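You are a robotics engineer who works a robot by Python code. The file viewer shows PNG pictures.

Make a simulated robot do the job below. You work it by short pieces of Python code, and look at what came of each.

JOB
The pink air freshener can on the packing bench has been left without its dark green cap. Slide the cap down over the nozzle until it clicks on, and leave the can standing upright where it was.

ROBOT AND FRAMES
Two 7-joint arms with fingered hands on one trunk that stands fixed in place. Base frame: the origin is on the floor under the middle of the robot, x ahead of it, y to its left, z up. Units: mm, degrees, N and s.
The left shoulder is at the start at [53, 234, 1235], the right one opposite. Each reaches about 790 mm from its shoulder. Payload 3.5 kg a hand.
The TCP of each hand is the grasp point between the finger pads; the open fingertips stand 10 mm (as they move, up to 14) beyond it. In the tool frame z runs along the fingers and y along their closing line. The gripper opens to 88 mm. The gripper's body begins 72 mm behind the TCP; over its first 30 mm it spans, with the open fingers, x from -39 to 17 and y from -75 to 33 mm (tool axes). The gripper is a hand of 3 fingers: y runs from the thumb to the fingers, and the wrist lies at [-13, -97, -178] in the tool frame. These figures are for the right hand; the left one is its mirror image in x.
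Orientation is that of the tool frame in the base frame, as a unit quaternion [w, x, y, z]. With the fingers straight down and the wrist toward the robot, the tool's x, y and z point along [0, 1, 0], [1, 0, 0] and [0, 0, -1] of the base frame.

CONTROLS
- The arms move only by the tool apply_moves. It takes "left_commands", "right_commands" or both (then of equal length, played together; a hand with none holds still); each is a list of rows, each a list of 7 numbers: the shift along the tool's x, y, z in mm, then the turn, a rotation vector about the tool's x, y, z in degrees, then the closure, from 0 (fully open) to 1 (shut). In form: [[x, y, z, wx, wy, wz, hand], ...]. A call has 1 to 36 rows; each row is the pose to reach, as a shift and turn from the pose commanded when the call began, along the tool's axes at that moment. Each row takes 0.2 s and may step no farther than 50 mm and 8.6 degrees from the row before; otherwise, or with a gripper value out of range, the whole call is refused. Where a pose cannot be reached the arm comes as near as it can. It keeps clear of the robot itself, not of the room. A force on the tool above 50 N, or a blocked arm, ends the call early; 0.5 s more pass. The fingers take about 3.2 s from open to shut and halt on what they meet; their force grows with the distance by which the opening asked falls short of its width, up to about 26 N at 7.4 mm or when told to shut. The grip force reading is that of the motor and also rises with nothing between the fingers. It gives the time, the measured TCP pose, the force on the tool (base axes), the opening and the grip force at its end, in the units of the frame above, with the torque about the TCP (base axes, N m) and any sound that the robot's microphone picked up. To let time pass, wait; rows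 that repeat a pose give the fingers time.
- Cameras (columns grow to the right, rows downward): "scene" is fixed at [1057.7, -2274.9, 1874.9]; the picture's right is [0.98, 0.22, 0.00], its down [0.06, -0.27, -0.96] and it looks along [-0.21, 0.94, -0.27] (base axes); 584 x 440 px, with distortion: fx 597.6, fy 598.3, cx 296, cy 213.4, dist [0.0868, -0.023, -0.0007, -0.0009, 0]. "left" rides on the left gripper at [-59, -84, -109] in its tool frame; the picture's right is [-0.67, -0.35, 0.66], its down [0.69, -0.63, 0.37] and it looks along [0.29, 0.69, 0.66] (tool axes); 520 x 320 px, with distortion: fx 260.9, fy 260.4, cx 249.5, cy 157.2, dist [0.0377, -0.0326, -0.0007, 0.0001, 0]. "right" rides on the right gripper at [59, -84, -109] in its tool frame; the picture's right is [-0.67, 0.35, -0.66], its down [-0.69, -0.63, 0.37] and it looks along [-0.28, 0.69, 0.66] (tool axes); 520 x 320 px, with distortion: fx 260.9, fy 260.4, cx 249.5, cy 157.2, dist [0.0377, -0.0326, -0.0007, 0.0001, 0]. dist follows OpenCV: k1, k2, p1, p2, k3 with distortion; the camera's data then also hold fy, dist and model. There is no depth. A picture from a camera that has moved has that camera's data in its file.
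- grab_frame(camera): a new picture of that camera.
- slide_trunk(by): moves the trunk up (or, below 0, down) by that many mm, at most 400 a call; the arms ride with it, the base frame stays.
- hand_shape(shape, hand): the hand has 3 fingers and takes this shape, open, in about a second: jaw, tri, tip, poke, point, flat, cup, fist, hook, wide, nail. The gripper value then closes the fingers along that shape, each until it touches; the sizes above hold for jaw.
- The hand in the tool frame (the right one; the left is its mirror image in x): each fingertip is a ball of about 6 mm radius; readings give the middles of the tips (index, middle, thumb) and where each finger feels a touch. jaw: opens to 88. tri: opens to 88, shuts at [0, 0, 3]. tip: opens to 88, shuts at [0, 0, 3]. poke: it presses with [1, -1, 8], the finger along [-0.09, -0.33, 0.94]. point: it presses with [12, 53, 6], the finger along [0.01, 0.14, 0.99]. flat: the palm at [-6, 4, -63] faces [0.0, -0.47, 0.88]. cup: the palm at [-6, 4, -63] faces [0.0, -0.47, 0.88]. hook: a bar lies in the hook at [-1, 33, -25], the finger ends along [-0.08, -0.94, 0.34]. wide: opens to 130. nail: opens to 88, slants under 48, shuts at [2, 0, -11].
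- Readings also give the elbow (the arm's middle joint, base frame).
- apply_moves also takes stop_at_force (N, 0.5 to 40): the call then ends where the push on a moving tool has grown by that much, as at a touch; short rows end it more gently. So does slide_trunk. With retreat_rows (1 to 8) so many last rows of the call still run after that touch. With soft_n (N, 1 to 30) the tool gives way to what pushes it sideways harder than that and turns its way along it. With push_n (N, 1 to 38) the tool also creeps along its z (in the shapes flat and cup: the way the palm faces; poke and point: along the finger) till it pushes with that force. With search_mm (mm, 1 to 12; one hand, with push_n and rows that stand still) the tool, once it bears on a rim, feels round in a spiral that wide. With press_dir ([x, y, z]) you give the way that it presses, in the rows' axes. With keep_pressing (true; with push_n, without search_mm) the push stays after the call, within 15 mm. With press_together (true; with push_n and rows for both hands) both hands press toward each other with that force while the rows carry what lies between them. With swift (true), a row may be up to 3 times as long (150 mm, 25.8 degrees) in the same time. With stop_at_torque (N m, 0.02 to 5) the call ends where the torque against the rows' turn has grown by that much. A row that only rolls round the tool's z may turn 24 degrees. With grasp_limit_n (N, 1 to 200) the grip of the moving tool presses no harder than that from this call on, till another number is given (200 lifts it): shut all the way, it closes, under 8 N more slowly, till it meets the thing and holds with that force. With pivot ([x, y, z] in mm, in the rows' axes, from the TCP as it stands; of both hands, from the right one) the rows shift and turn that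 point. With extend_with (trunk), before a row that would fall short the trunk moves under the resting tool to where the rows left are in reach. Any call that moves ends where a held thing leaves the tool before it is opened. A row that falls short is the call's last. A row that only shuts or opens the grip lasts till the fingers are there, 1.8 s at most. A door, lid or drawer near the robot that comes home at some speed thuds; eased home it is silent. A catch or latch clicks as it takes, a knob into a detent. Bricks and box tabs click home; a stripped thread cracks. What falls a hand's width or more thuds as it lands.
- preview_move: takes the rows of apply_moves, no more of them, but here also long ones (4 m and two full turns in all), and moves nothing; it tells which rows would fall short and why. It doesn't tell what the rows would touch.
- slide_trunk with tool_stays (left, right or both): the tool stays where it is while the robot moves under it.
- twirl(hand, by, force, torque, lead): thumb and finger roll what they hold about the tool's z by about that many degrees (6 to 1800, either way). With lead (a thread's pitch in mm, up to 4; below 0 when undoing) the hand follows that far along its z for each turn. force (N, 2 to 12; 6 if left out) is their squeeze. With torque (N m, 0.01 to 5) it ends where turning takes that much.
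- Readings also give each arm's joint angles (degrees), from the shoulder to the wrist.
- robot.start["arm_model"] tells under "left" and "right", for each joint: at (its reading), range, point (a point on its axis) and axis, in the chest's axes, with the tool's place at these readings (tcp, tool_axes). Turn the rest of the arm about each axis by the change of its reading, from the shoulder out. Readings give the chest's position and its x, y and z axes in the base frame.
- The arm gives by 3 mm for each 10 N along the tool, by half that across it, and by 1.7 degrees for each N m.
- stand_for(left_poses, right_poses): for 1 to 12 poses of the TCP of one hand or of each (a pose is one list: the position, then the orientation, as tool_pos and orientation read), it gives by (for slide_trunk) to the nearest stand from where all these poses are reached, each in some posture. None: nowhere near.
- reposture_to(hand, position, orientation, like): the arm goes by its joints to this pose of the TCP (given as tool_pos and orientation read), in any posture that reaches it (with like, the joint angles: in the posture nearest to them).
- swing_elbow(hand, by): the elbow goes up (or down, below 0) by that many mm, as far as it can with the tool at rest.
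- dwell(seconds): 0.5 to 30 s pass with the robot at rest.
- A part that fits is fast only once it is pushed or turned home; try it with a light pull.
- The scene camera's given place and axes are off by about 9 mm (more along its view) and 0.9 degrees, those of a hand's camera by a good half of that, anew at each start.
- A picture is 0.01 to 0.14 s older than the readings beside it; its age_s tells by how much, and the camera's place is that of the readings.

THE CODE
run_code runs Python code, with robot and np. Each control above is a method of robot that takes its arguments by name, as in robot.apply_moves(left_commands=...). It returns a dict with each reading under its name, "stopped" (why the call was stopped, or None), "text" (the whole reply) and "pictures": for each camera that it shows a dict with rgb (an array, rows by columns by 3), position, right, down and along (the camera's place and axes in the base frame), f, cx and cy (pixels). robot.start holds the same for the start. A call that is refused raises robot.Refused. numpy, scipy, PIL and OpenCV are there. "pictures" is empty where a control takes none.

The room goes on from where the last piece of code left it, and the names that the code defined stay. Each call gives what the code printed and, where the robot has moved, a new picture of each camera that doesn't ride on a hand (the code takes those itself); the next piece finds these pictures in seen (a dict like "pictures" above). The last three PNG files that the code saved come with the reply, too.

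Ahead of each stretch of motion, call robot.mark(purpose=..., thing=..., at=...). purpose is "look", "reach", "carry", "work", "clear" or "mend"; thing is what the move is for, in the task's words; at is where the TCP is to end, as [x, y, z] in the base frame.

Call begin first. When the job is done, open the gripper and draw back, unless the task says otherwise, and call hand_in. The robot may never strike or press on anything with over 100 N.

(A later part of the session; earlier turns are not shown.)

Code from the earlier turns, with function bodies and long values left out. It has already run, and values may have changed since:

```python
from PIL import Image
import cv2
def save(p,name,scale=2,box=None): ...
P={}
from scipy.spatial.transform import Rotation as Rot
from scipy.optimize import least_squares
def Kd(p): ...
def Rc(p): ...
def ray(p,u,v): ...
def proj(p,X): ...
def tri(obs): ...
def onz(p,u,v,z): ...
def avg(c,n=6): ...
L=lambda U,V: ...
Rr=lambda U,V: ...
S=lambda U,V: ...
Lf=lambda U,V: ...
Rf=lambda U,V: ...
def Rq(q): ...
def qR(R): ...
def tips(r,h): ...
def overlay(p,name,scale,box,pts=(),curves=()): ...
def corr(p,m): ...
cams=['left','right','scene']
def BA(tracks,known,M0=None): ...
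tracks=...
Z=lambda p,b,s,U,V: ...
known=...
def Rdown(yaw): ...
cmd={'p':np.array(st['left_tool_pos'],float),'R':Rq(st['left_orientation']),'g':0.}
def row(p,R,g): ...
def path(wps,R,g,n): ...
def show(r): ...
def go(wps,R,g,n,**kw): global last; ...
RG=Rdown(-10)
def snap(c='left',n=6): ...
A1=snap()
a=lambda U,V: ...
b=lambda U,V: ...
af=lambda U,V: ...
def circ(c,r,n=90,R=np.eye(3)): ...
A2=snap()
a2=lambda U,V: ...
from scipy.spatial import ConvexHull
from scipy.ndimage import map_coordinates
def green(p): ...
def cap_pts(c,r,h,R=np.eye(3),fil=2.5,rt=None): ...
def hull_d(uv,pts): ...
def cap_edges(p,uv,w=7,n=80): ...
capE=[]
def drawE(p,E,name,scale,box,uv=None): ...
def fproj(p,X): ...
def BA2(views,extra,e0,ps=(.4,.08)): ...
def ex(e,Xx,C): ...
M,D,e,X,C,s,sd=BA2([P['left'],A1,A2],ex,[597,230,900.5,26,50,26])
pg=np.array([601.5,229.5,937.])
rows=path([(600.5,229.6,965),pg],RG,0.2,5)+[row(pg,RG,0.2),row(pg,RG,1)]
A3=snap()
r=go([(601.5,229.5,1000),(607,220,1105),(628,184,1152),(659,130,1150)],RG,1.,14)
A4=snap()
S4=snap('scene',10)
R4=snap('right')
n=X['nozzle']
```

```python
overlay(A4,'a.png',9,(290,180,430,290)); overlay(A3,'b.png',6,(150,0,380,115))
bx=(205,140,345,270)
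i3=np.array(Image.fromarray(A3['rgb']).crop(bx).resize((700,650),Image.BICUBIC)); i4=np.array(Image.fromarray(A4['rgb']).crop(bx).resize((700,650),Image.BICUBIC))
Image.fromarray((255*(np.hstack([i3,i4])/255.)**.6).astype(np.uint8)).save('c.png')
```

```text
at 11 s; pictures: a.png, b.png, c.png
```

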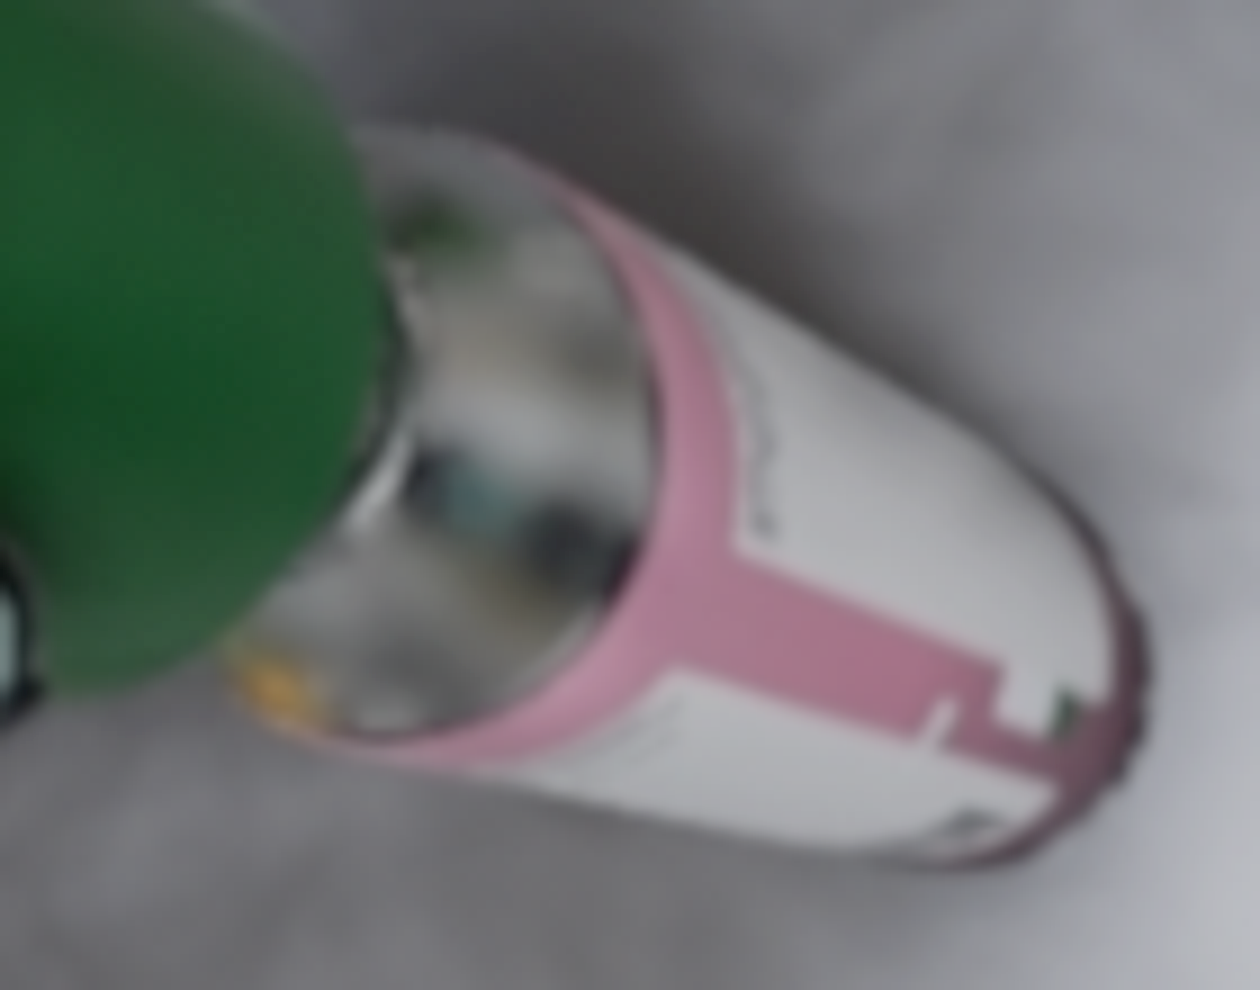

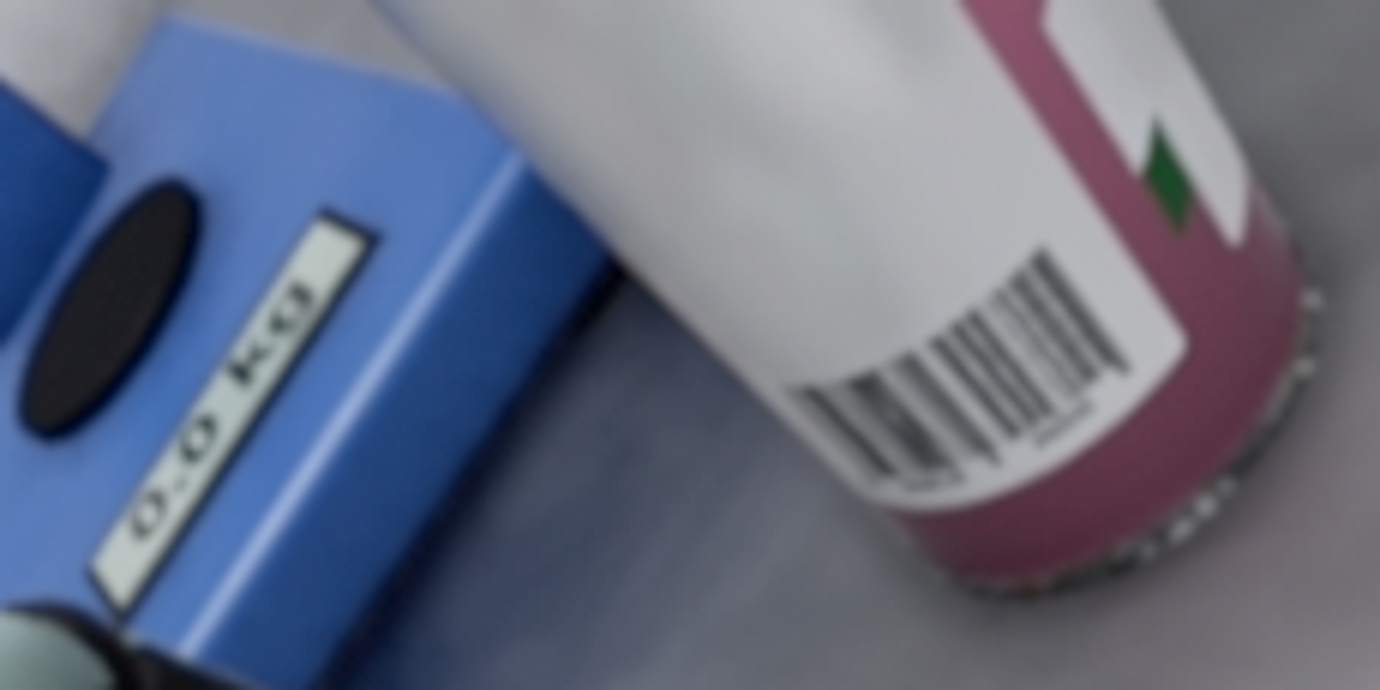

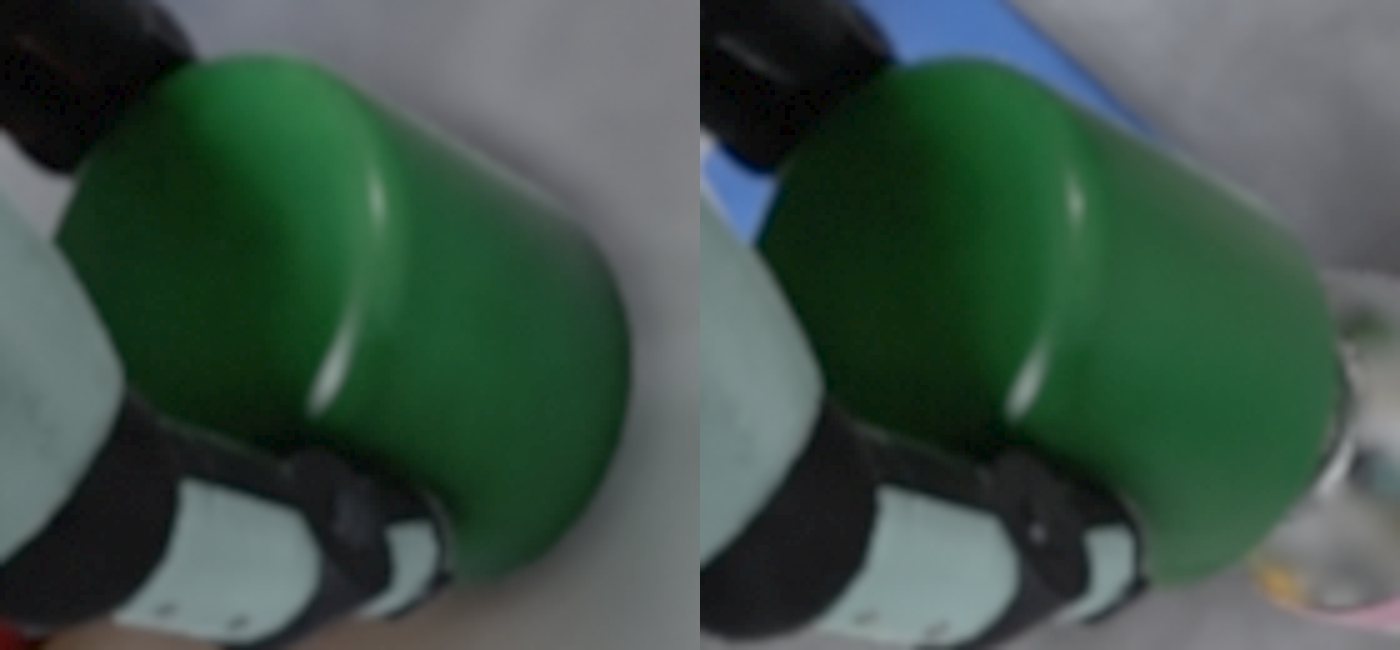

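```python
a3=lambda U,V:Z(A3,(150,0),6,U,V); a4=lambda U,V:Z(A4,(290,180),9,U,V)
tracks['ll']+= [a3(1190,342),a4(1062,788)]; tracks['gm']+=[a3(1168,178),a4(1066,714)]; tracks['disc'].append(a3(111,308))
tracks['d1'].append(a3(324,203));tracks['d2'].append(a3(385,235));tracks['d4'].append(a3(83,570)); tracks['bc'].append(a3(1046,246))
tracks['lc'].append(a4(672,665)); tracks['nt'].append(a4(948,697)); tracks['nk'].append(a4(1005,664)); tracks['lc2']=[a(538,375),a4(733,548),Rr(935,196),L(525,275)]
def px(f,l): return (f(0,0)[0],np.array([f(*q)[1:] for q in l]))
c1=[px(a4,[(560,200),(615,272),(652,360),(665,450),(655,540),(610,622),(540,690),(460,732),(380,746)]),px(a,[(487,250),(460,330),(400,415),(320,480),(230,520),(160,520)]),px(Rr,[(862,15),(900,70),(970,135),(1050,170)])]
c2=[px(a4,[(680,295),(712,350),(733,430),(735,520),(620,715),(560,755)]),px(a,[(430,513),(360,562),(290,590),(545,330)])]
c3=[px(a3,[(1130,412),(1060,468),(990,503),(920,514),(1247,215)]),px(a,[(760,940),(680,972),(620,970)]),px(a2,[(700,425),(650,449),(605,456)])]
c4=[px(a3,[(1010,602),(1100,585),(1200,535),(1275,445),(1322,340)])]
sil=[px(a4,[(700,268),(800,325),(900,384),(600,805),(700,827),(800,848)]),px(a3,[(1160,10),(1210,100),(1240,152),(540,175),(640,275),(740,375),(830,465)]),px(a,[(600,370),(700,510),(800,655),(300,690),(400,780),(500,880)]),px(Rr,[(780,150),(700,330),(1020,345),(940,480)]),px(a2,[(660,40),(720,145),(770,235),(340,215),(430,305),(520,395)])]
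def canpts(e): return np.vstack([circ([e[0],e[1],860],e[2],120),circ([e[0],e[1],1060],e[2],120)])
def refine(p,E,uv,ch,w=2.5):
    I=p['rgb'].astype(float); G=ch(I); out=[]; Eq=ConvexHull(uv).equations
    for x in E:
        nn=Eq[(Eq[:,:2]@x+Eq[:,2]).argmax(),:2]; tt=np.array([-nn[1],nn[0]]); ss=np.arange(-w,w+.01,.05); pr=0
        for o in (-2,-1,0,1,2):
            Q=x+o*tt+ss[:,None]*nn; pr=pr+map_coordinates(G,[Q[:,1],Q[:,0]],order=3,mode='nearest')
        g=np.abs(np.gradient(pr,ss)); wgt=np.clip(g-.6*g.max(),0,None); out.append(x+nn*(wgt@ss)/wgt.sum())
    return np.array(out)
lin=lambda I:((I/255)**1.5)[...,1]
def canpts2(p,e):
    zt=min(1060,p['position'][2]-60); return np.vstack([circ([e[0],e[1],880],e[2],120),circ([e[0],e[1],zt],e[2],120)])
sil=[(p,refine(p,E,fproj(corr(p,M[p['cam']]),canpts2(p,[660,130,26.5])),lin)) for p,E in sil]
def sil_d(p,E,e):
    K,d=Kd(p); x=cv2.undistortPoints(E[:,None,:].astype(float),K,d)[:,0]; r=np.c_[x,np.ones(len(x))]@np.array([p['right'],p['down'],p['along']])
    h=r[:,:2]/np.linalg.norm(r[:,:2],axis=1)[:,None]; v=np.array(e[:2])-p['position'][:2]
    return np.abs(h[:,0]*v[1]-h[:,1]*v[0])-e[2]
E3=cap_edges(A3,fproj(corr(A3,M['left']),cap_pts([602.5,230.8,898],26.5,53.3)),5,120)
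E4=px(lambda U,V:Z(A4,(205,140),5,U-700,V),[(765,215),(778,185),(920,60),(970,57),(1020,68),(1100,113),(1150,143),(1200,175),(1250,205),(1300,250),(1322,290),(1337,360),(1330,420),(1305,485),(1270,540),(1230,572),(1185,586),(1160,586)])[1]
def tilt(a,b): return Rot.from_rotvec(np.radians([a,b,0])).as_matrix()
def ex(e,Xx,C):
    # 0:3 cap on bench,3 r,4 h,5 bias, 6:9 can x y r, 9 r1,10 z1,11 z2,12 z3, 13:15 cap in A3, 15:20 cap in A4, 20 fillet
    fil=e[20]
    r=[(hull_d(fproj(C[id(p)],cap_pts(e[:3],e[3],e[4],fil=fil)),E)+e[5])/1.5 for p,E in capE]
    r.append((hull_d(fproj(C[id(A3)],cap_pts([e[13],e[14],e[2]],e[3],e[4],fil=fil)),E3)+e[5])/1.5)
    r.append((hull_d(fproj(C[id(A4)],cap_pts(e[15:18],e[3],e[4],tilt(*e[18:20]),fil=fil)),E4))/.7)
    r.append(np.array([(e[17]-e[2]-(1151.2-938.5))/.5,e[18]/1.,e[19]/1.]))
    r.append((Xx['lc'][:2]-Xx['ll'][:2])/.3); r.append(np.array([Xx['d1'][2]-Xx[k][2] for k in('d2','d3','d4')])/.5)
    r.append(np.array([np.linalg.norm(Xx[k][:2]-e[6:8])-e[8] for k in('lc','lc2','ll','gm','nt','nk','bc')])/.2)
    r.append(np.array([Xx['lc'][2]-e[11],Xx['lc2'][2]-e[11],Xx['ll'][2]-e[12]])/.4)
    for cc,rr,zz,sg in((c1,e[9],e[10],.6),(c2,e[8],e[11],.6),(c3,e[8],e[12],.6),(c4,e[8]-.5,e[2],1.5)):
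        for p,E in cc: r.append(hull_d(fproj(C[id(p)],circ([e[6],e[7],zz],rr)),E)/sg)
    for p,E in sil: r.append(sil_d(C[id(p)],E,e[6:9])/.5)
    return r
e0=[602,230.8,897.5,26.5,53.3,.3,660,130,26.5,25,1060,1042.6,918.3,602.5,230.8,659,131,1110.5,0,0,3]
M,D,e,X,C,s,sd=BA2([P['left'],A1,A2,A3,A4],ex,e0); print(M,D,'\n',e,'\n',sd[48:48+len(e)],s.cost,X['nozzle'])
print('cap rim centre - can axis',e[15:17]-e[6:8],'in A3',e[13:15]-np.array([600.5,230.0]),'in A4',e[15:17]-np.array([657.9,130.6]))
drawE(A4,E4,'a.png',8,(205,140,345,270),fproj(C[id(A4)],cap_pts(e[15:18],e[3],e[4],tilt(*e[18:20]),fil=e[20])))
overlay(C[id(A4)],'b.png',9,(290,180,430,290),[],[circ([e[6],e[7],e[10]],e[9]),circ([e[6],e[7],e[11]],e[8]),circ([e[6],e[7],e[2]],e[8])])
```

```text
{'left': array([ 1.32,  2.29, -2.39, -0.4 , -0.43, -0.19]), 'right': array([ 0.63,  2.39, 13.97,  0.03, -0.4 ,  0.07]), 'scene': array([-2.19,  0.7 ,  1.85,  0.36, -0.27,  0.03])} [[ 0.08  0.13 -0.16 -0.07  0.03 -0.03]
 [-0.42 -0.16  0.47  0.04 -0.1  -0.03]
 [-0.22 -0.08 -0.23  0.02 -0.02 -0.02]
 [ 0.43  0.14  0.14  0.01  0.03  0.03]
 [ 0.14 -0.01 -0.2  -0.02  0.03  0.04]] 
 [ 601.08  230.58  897.6    26.82   52.12    0.16  659.61  129.24   27.61
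   27.18 1060.11 1044.16  919.38  601.36  229.81  658.25  130.38 1110.09
    0.16   -0.12    1.47] 
 [1.89 1.12 1.76 0.31 1.24 0.22 1.88 1.07 0.12 0.29 1.55 1.52 1.62 1.9
 1.15 1.98 1.12 1.82 0.52 0.91 1.71] 64.95456461768165 [ 657.47  129.89 1093.87]
cap rim centre - can axis [-1.36  1.13] in A3 [ 0.86 -0.19] in A4 [ 0.35 -0.22]
at 11 s; pictures: a.png, b.png
```

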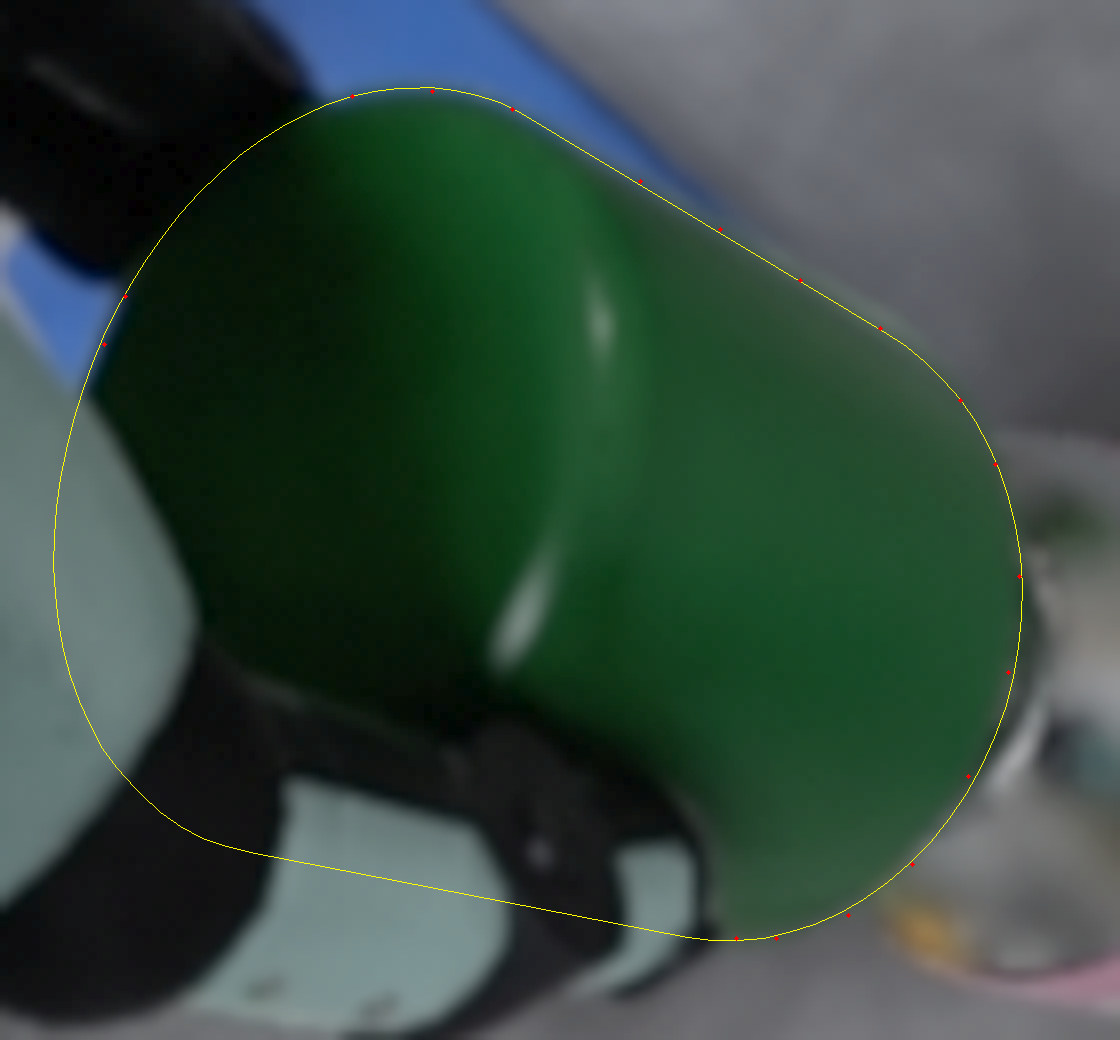

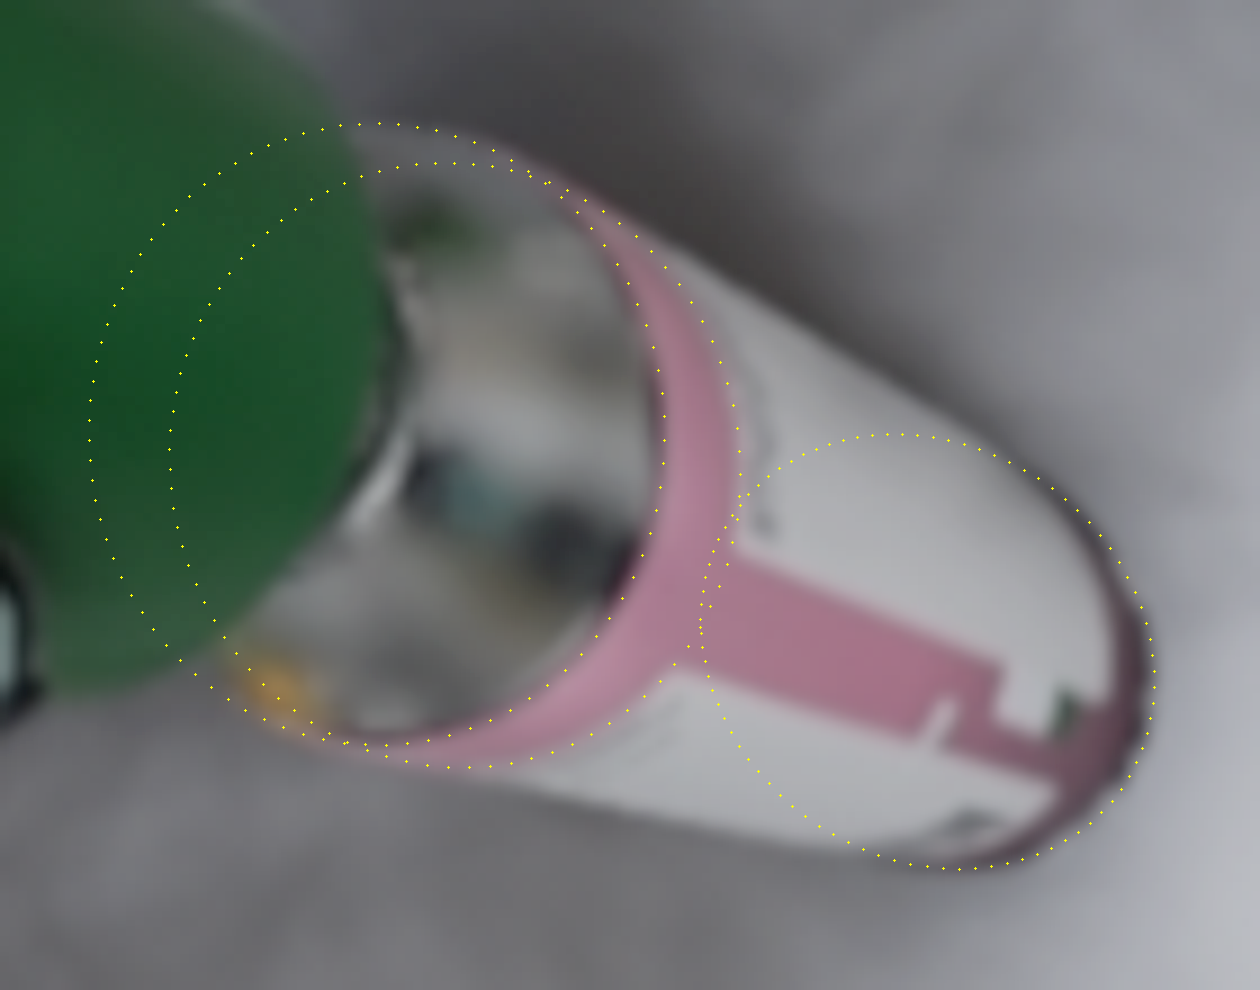

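```python
fit=e.copy()
robot.mark(purpose='carry',thing='dark green cap',at=[660,129.3,1101])
zs=[1146,1141,1136,1131,1126,1121,1117,1114,1112,1110,1108,1106,1104.5,1103,1101.5,1100,1098.5]
rows=[row([659+1.1*min(1,(i+1)/2),130-.8*min(1,(i+1)/2),z],RG,1) for i,z in enumerate(zs)]
r=robot.apply_moves(left_commands=rows,stop_at_force=3); show(r); print(r['stopped'])
A5=snap(); A5['read']=r; S5=snap('scene',10); R5=snap('right')
overlay(corr(A5,M['left']),'a.png',5,(190,120,430,320),[],[circ([e[6],e[7],e[10]],e[9]),circ([e[6],e[7],e[11]],e[8]),circ([e[6],e[7],e[2]],e[8])])
save(S5,'s.png',12,(300,205,365,290)); overlay(R5,'r.png',9,(80,0,190,100))
```

```text
t: 15.0
left_tool_pos: [659.6, 128.4, 1104.0]
left_orientation: [-0.002, 0.767, 0.642, -0.001]
left_contact_force: [0.5, 0.8, 0.8]
left_wrist_torque: [-0.01, -0.03, 0.02]
left_gripper_width: 45.1
left_finger_force: 19.6
left_shape: jaw
left_fingertips: [[-4.5, 30.5, 2.7], [9.9, 28.2, 3.2], [-0.9, -32.5, 2.0]]
left_touch: [[-3.6, 27.5, 3.0], [8.7, 25.0, 3.1], [-0.9, -28.7, 1.9]]
left_joint angles: [82.1, 38.4, -50.7, 68.1, 84.1, -88.4, 58.9]
left_elbow: [340.1, 326.5, 1211.9]
left joints allow a turn about the tool's z of: [60.0, -70.0]
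trunk travel left (down, up): [-291.0, 163.0]
chest position: [-5.7, 0.0, 1215.6]
chest axes: [[0.9972, 0.0, -0.0754], [0.0, 1.0, -0.0002], [0.0754, 0.0002, 0.9972]]
stopped in row 17 (left hand): the force on the tool changed by as much as was asked; the commanded pose now lies on the row's line, as far along as the tool got
stopped in row 17 (left hand): the force on the tool changed by as much as was asked; the commanded pose now lies on the row's line, as far along as the tool got
at 15 s; pictures: scene, a.png, s.png, r.png
```

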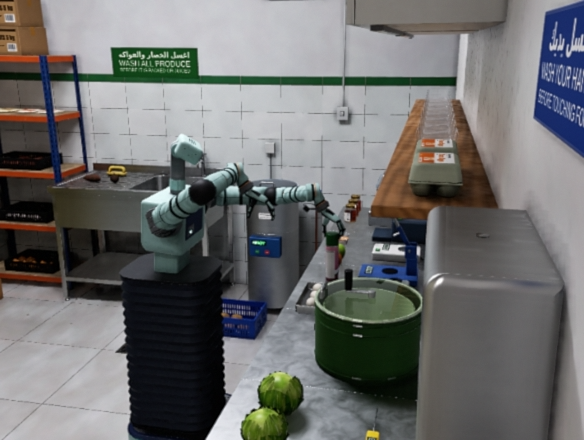

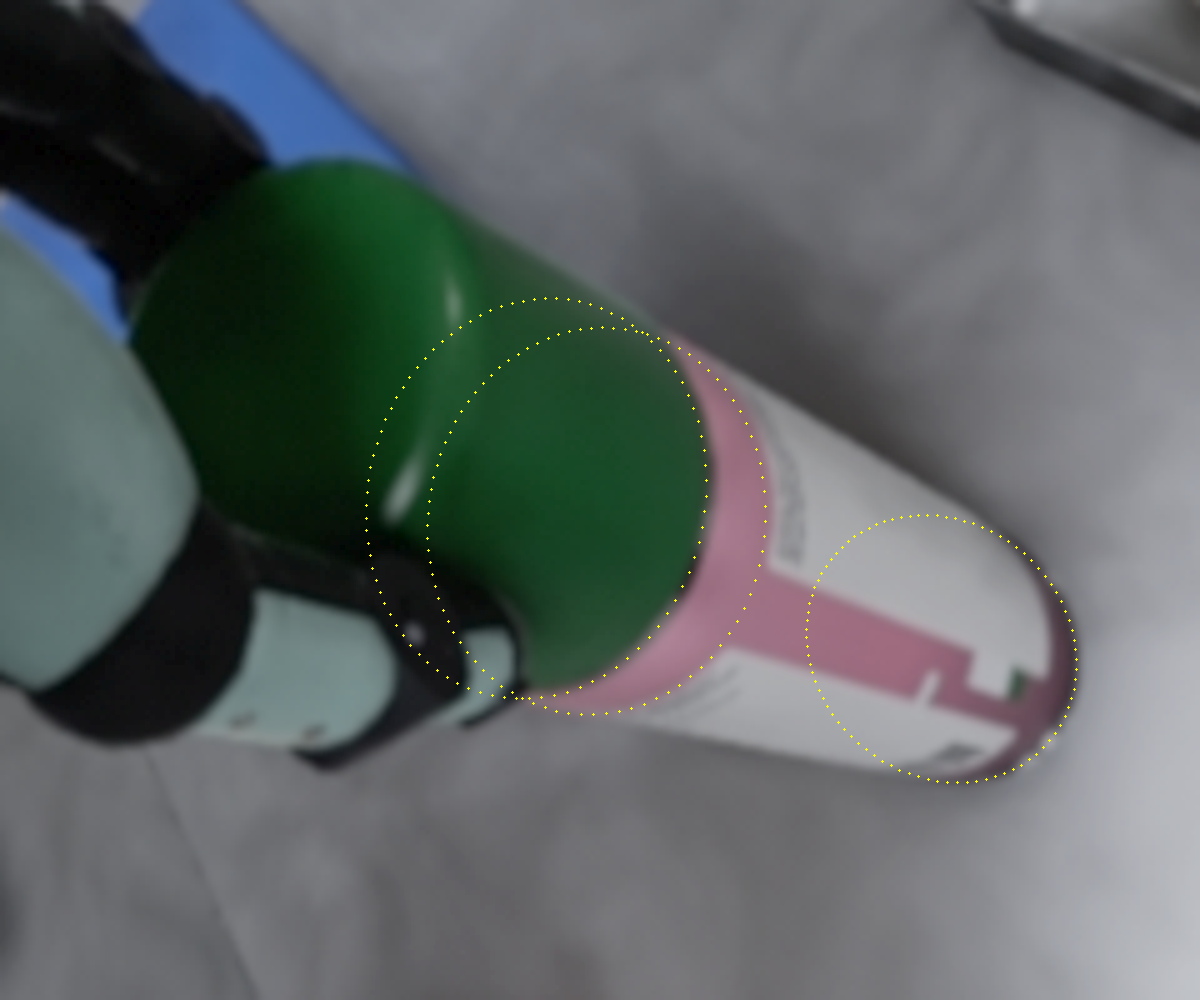

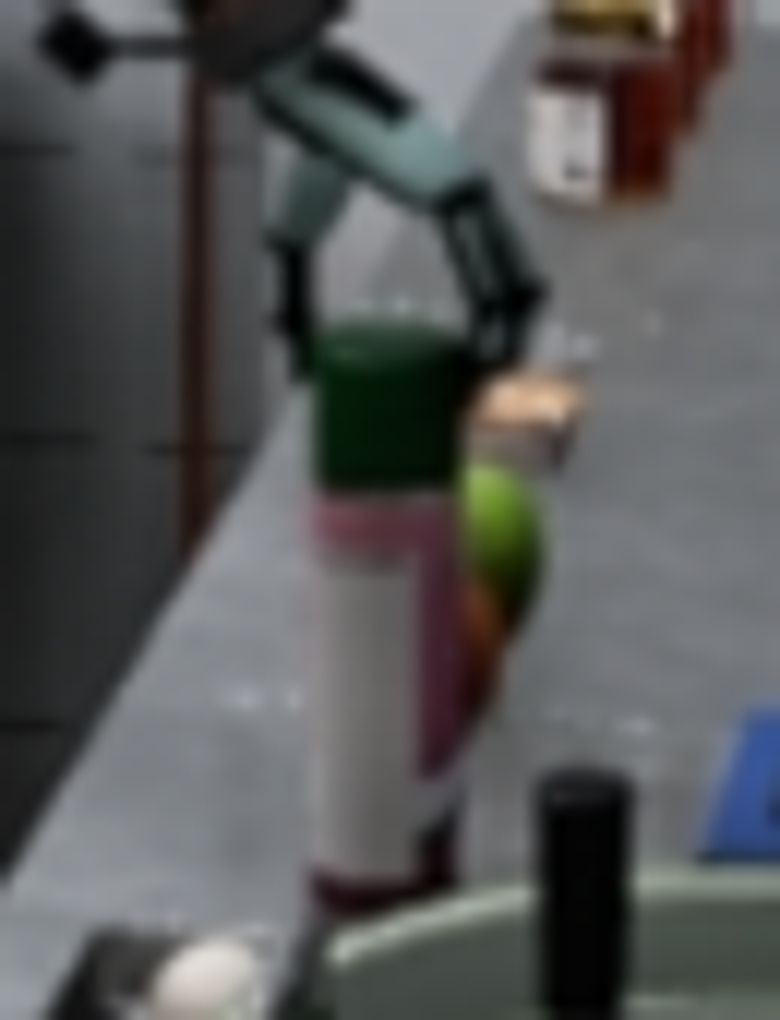

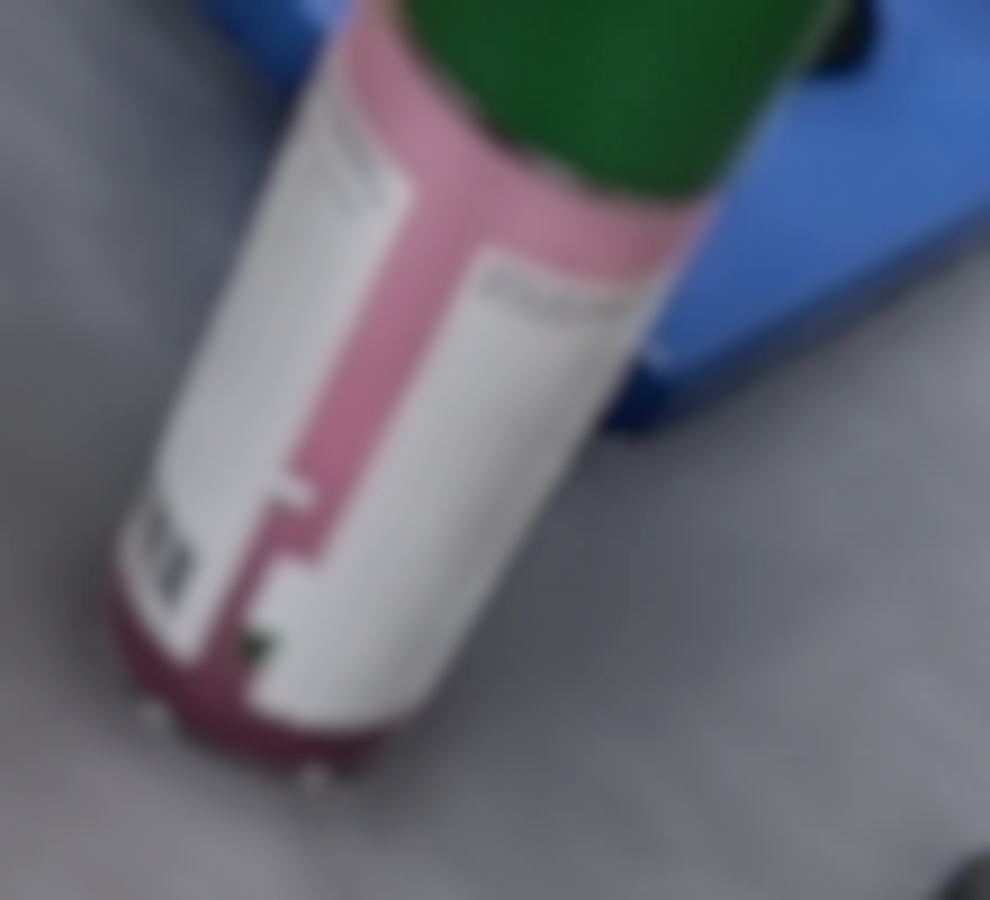

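```python
robot.mark(purpose='work',thing='dark green cap',at=[659.6,129,1099])
rows=[[.5,-.3,1.0*(i+1),0,0,0,1] for i in range(13)]
r=robot.apply_moves(left_commands=rows,stop_at_force=28); show(r); print([ (k,v) for k,v in r.items() if 'sound' in k or 'heard' in k])
A6=snap(); A6['read']=r; S6=snap('scene',10); R6=snap('right')
overlay(corr(A6,M['left']),'a.png',5,(190,120,430,320),[],[circ([e[6],e[7],e[11]],e[8]),circ([e[6],e[7],e[2]],e[8])])
save(S6,'s.png',12,(300,205,365,290)); overlay(R6,'r.png',9,(80,0,190,100))
```

```text
t: 17.9
left_tool_pos: [658.9, 129.1, 1099.6]
left_orientation: [0.002, 0.766, 0.643, 0.002]
left_contact_force: [0.0, -0.4, 20.7]
left_wrist_torque: [0.0, 0.01, 0.02]
left_gripper_width: 45.3
left_finger_force: 20.1
left_shape: jaw
left_fingertips: [[-3.5, 30.2, 3.2], [10.0, 29.3, 2.9], [0.5, -31.7, 2.0]]
left_touch: [[-4.0, 26.2, 3.2], [9.2, 24.8, 3.0], [0.5, -29.3, 2.1]]
left_joint angles: [81.5, 38.1, -50.7, 67.7, 83.1, -87.2, 58.4]
left_elbow: [338.2, 326.0, 1211.1]
left joints allow a turn about the tool's z of: [60.0, -70.0]
trunk travel left (down, up): [-291.0, 163.0]
chest position: [-8.2, -1.2, 1215.3]
chest axes: [[0.9974, 0.0, -0.0723], [0.0, 1.0, 0.0004], [0.0723, -0.0004, 0.9974]]
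heard: snap
[('heard', 'snap')]
at 18 s; pictures: scene, a.png, s.png, r.png
```

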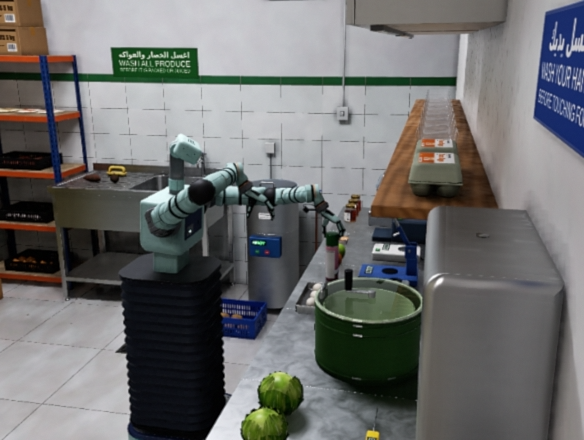

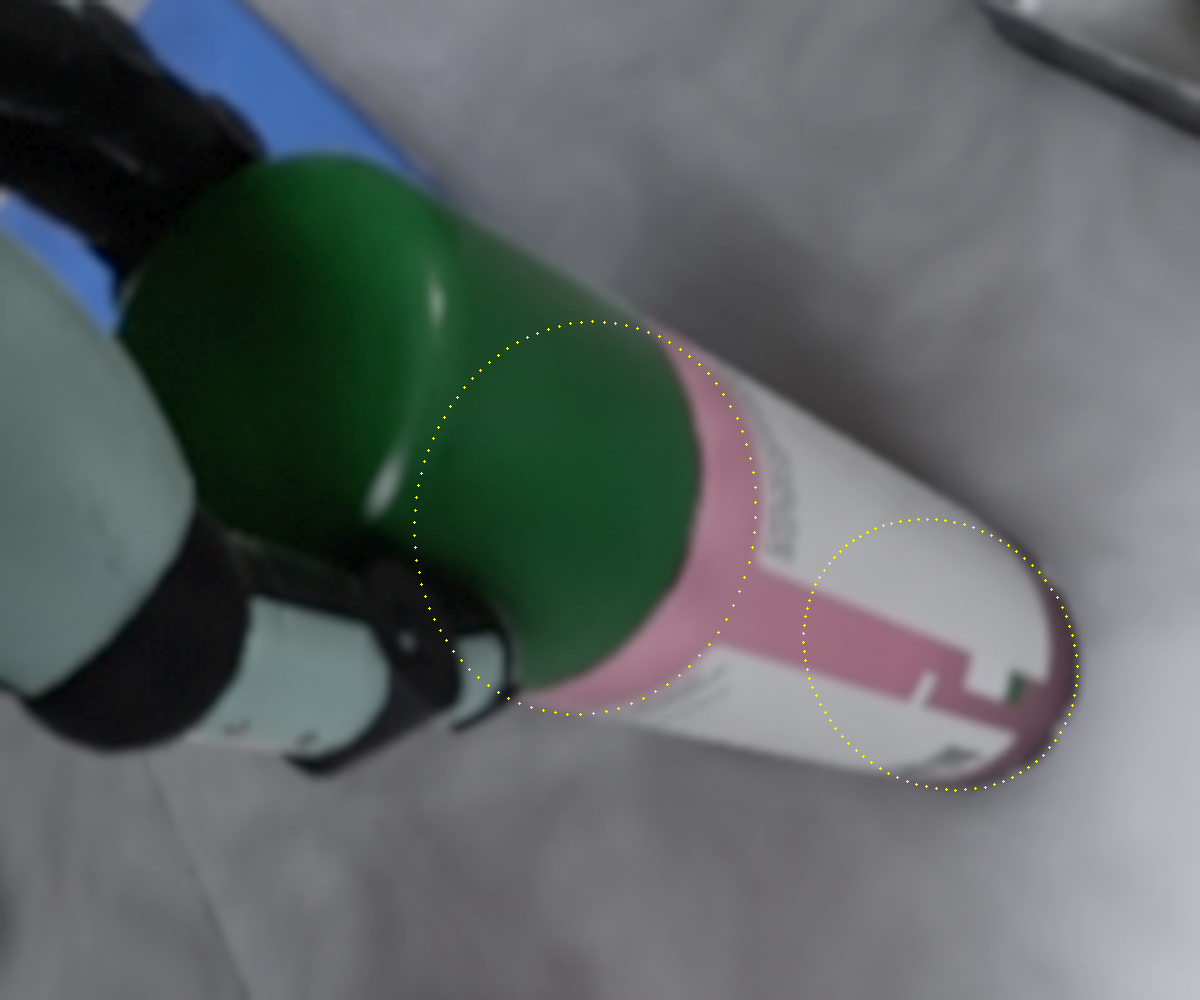

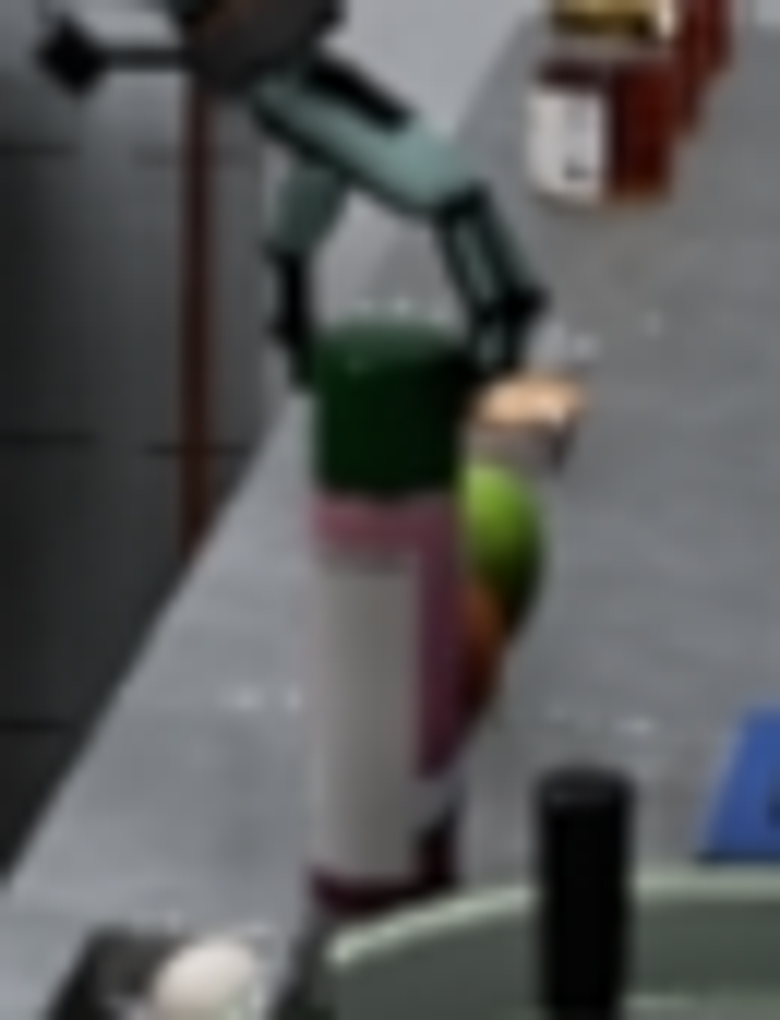

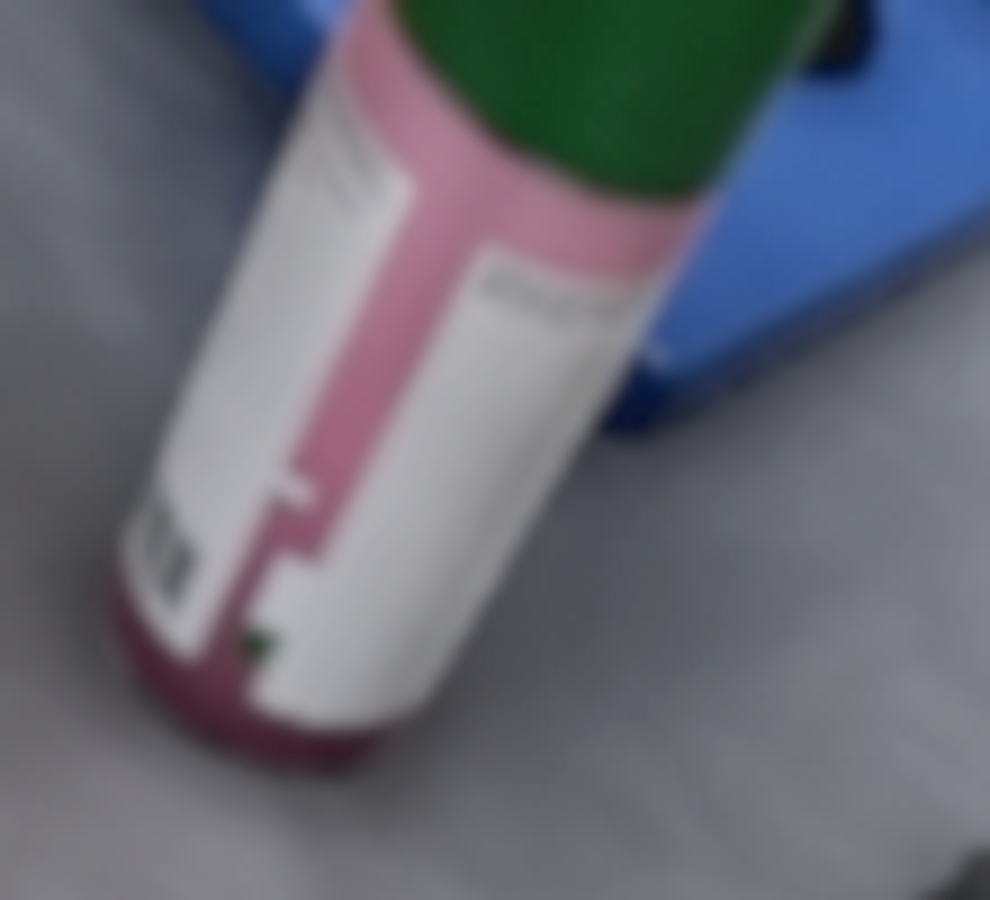

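```python
robot.mark(purpose='work',thing='dark green cap',at=[659.4,129,1106])
rows=[[0,0,-z,0,0,0,1] for z in (3,7,10,12,13.5,15,15,15,15)]
r=robot.apply_moves(left_commands=rows); show(r)
A7=snap(); A7['read']=r; R7=snap('right')
overlay(corr(A7,M['left']),'a.png',5,(190,120,430,320),[],[circ([e[6],e[7],e[11]],e[8]),circ([e[6],e[7],e[2]],e[8])])
overlay(R7,'r.png',9,(80,0,190,100))
```

```text
t: 19.8
left_tool_pos: [660.1, 130.0, 1103.2]
left_orientation: [-0.001, 0.766, 0.643, 0.0]
left_contact_force: [-0.5, 0.8, -2.1]
left_mean force: [-0.07, -0.02, -2.41]
left_wrist_torque: [-0.02, -0.01, 0.03]
left_gripper_width: 45.6
left_finger_force: 20.3
left_shape: jaw
left_fingertips: [[-4.3, 30.2, 2.7], [10.0, 29.3, 2.9], [0.5, -31.7, 2.0]]
left_touch: [[-5.4, 26.2, 3.2], [8.3, 25.6, 3.8], [0.1, -29.5, 2.2]]
left_joint angles: [81.9, 38.6, -50.5, 68.3, 83.9, -88.3, 58.9]
left_elbow: [338.2, 325.0, 1212.8]
left joints allow a turn about the tool's z of: [60.0, -70.0]
trunk travel left (down, up): [-291.0, 163.0]
chest position: [-4.0, -0.0, 1215.8]
chest axes: [[0.9971, 0.0, -0.0757], [0.0, 1.0, -0.0001], [0.0757, 0.0001, 0.9971]]
at 20 s; pictures: scene, a.png, r.png
```

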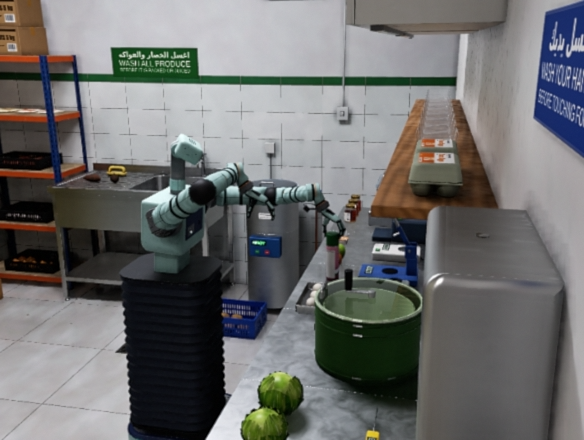

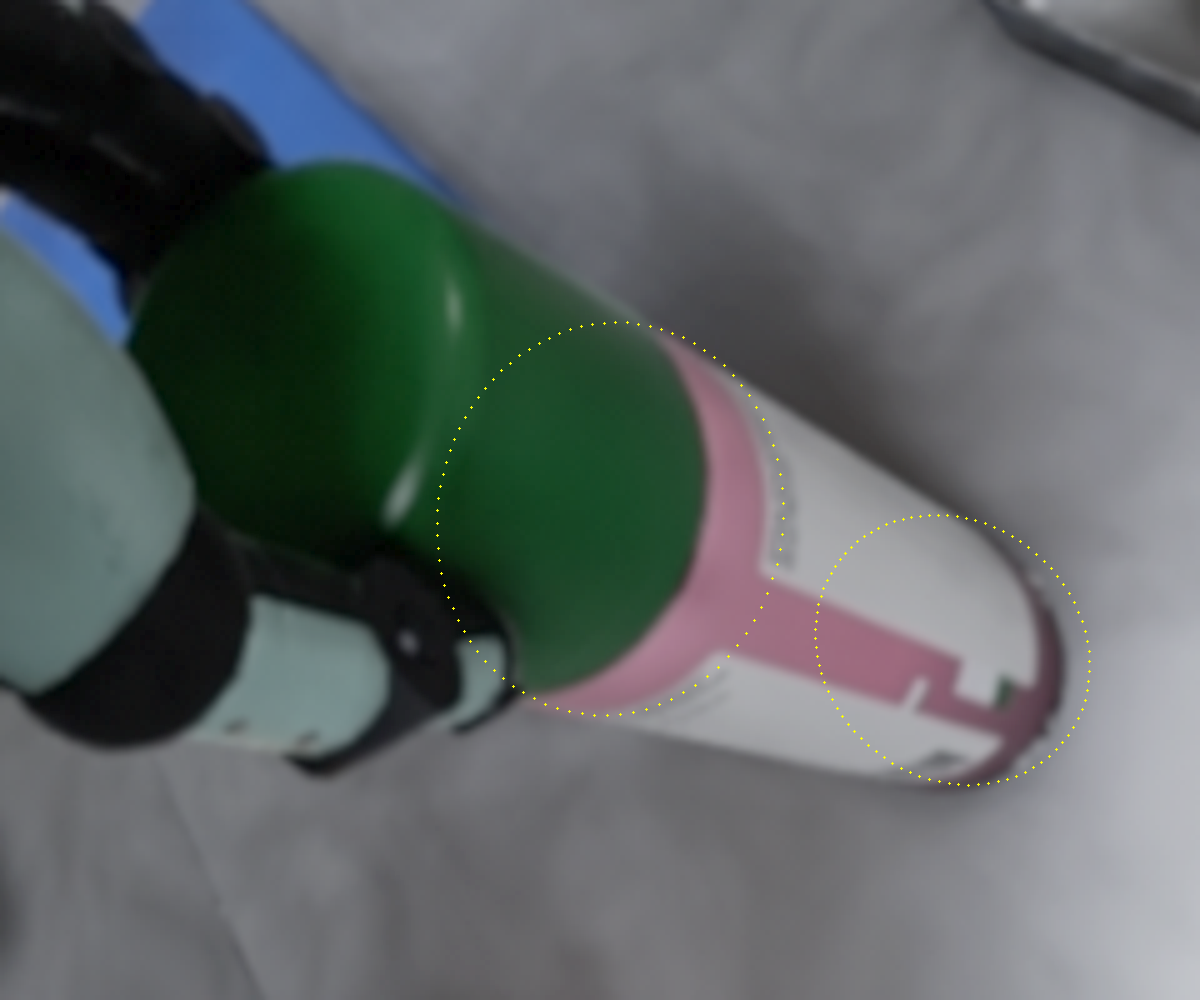

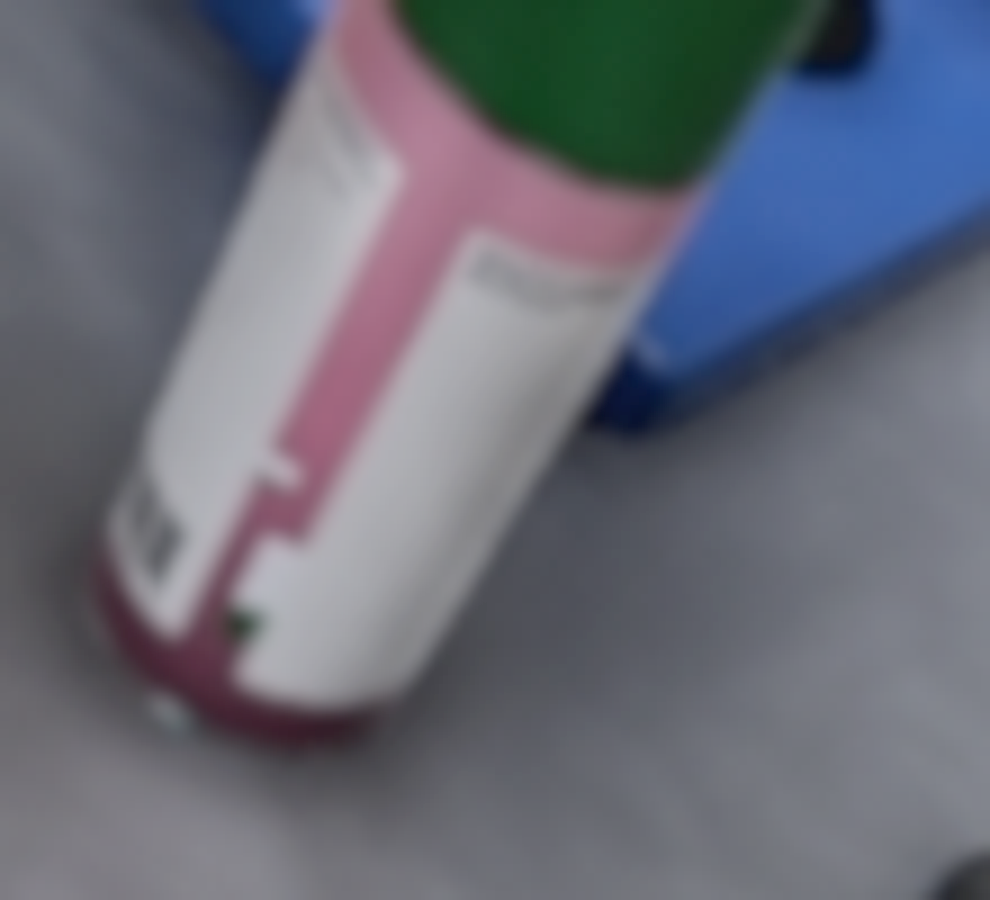

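```python
robot.mark(purpose='carry',thing='pink air freshener can',at=[660.5,130.5,1101])
rows=[[.15*z,.1*z,z,0,0,0,1] for z in (1,2,3,3.7,3.7,3.7)]
r=robot.apply_moves(left_commands=rows,stop_at_force=5); show(r)
R8=snap('right'); overlay(R8,'r.png',9,(80,0,190,100))
```

```text
t: 21.8
left_tool_pos: [660.5, 130.0, 1103.6]
left_orientation: [-0.001, 0.766, 0.643, 0.0]
left_contact_force: [-0.2, 0.6, 3.7]
left_mean force: [0.38, 0.64, 2.95]
left_wrist_torque: [0.05, -0.01, 0.0]
left_gripper_width: 45.6
left_finger_force: 19.8
left_shape: jaw
left_fingertips: [[-4.3, 30.2, 2.7], [10.0, 29.3, 2.9], [1.3, -32.0, 1.8]]
left_touch: [[-5.0, 26.9, 3.6], [7.8, 25.6, 3.5], [1.3, -29.4, 2.0]]
left_joint angles: [81.8, 38.4, -50.5, 68.0, 83.7, -88.1, 58.7]
left_elbow: [342.1, 325.6, 1213.0]
left joints allow a turn about the tool's z of: [60.0, -70.0]
trunk travel left (down, up): [-291.0, 163.0]
chest position: [-5.6, -0.2, 1215.4]
chest axes: [[0.9972, 0.0, -0.0749], [0.0, 1.0, -0.0002], [0.0749, 0.0002, 0.9972]]
at 22 s; pictures: scene, r.png
```

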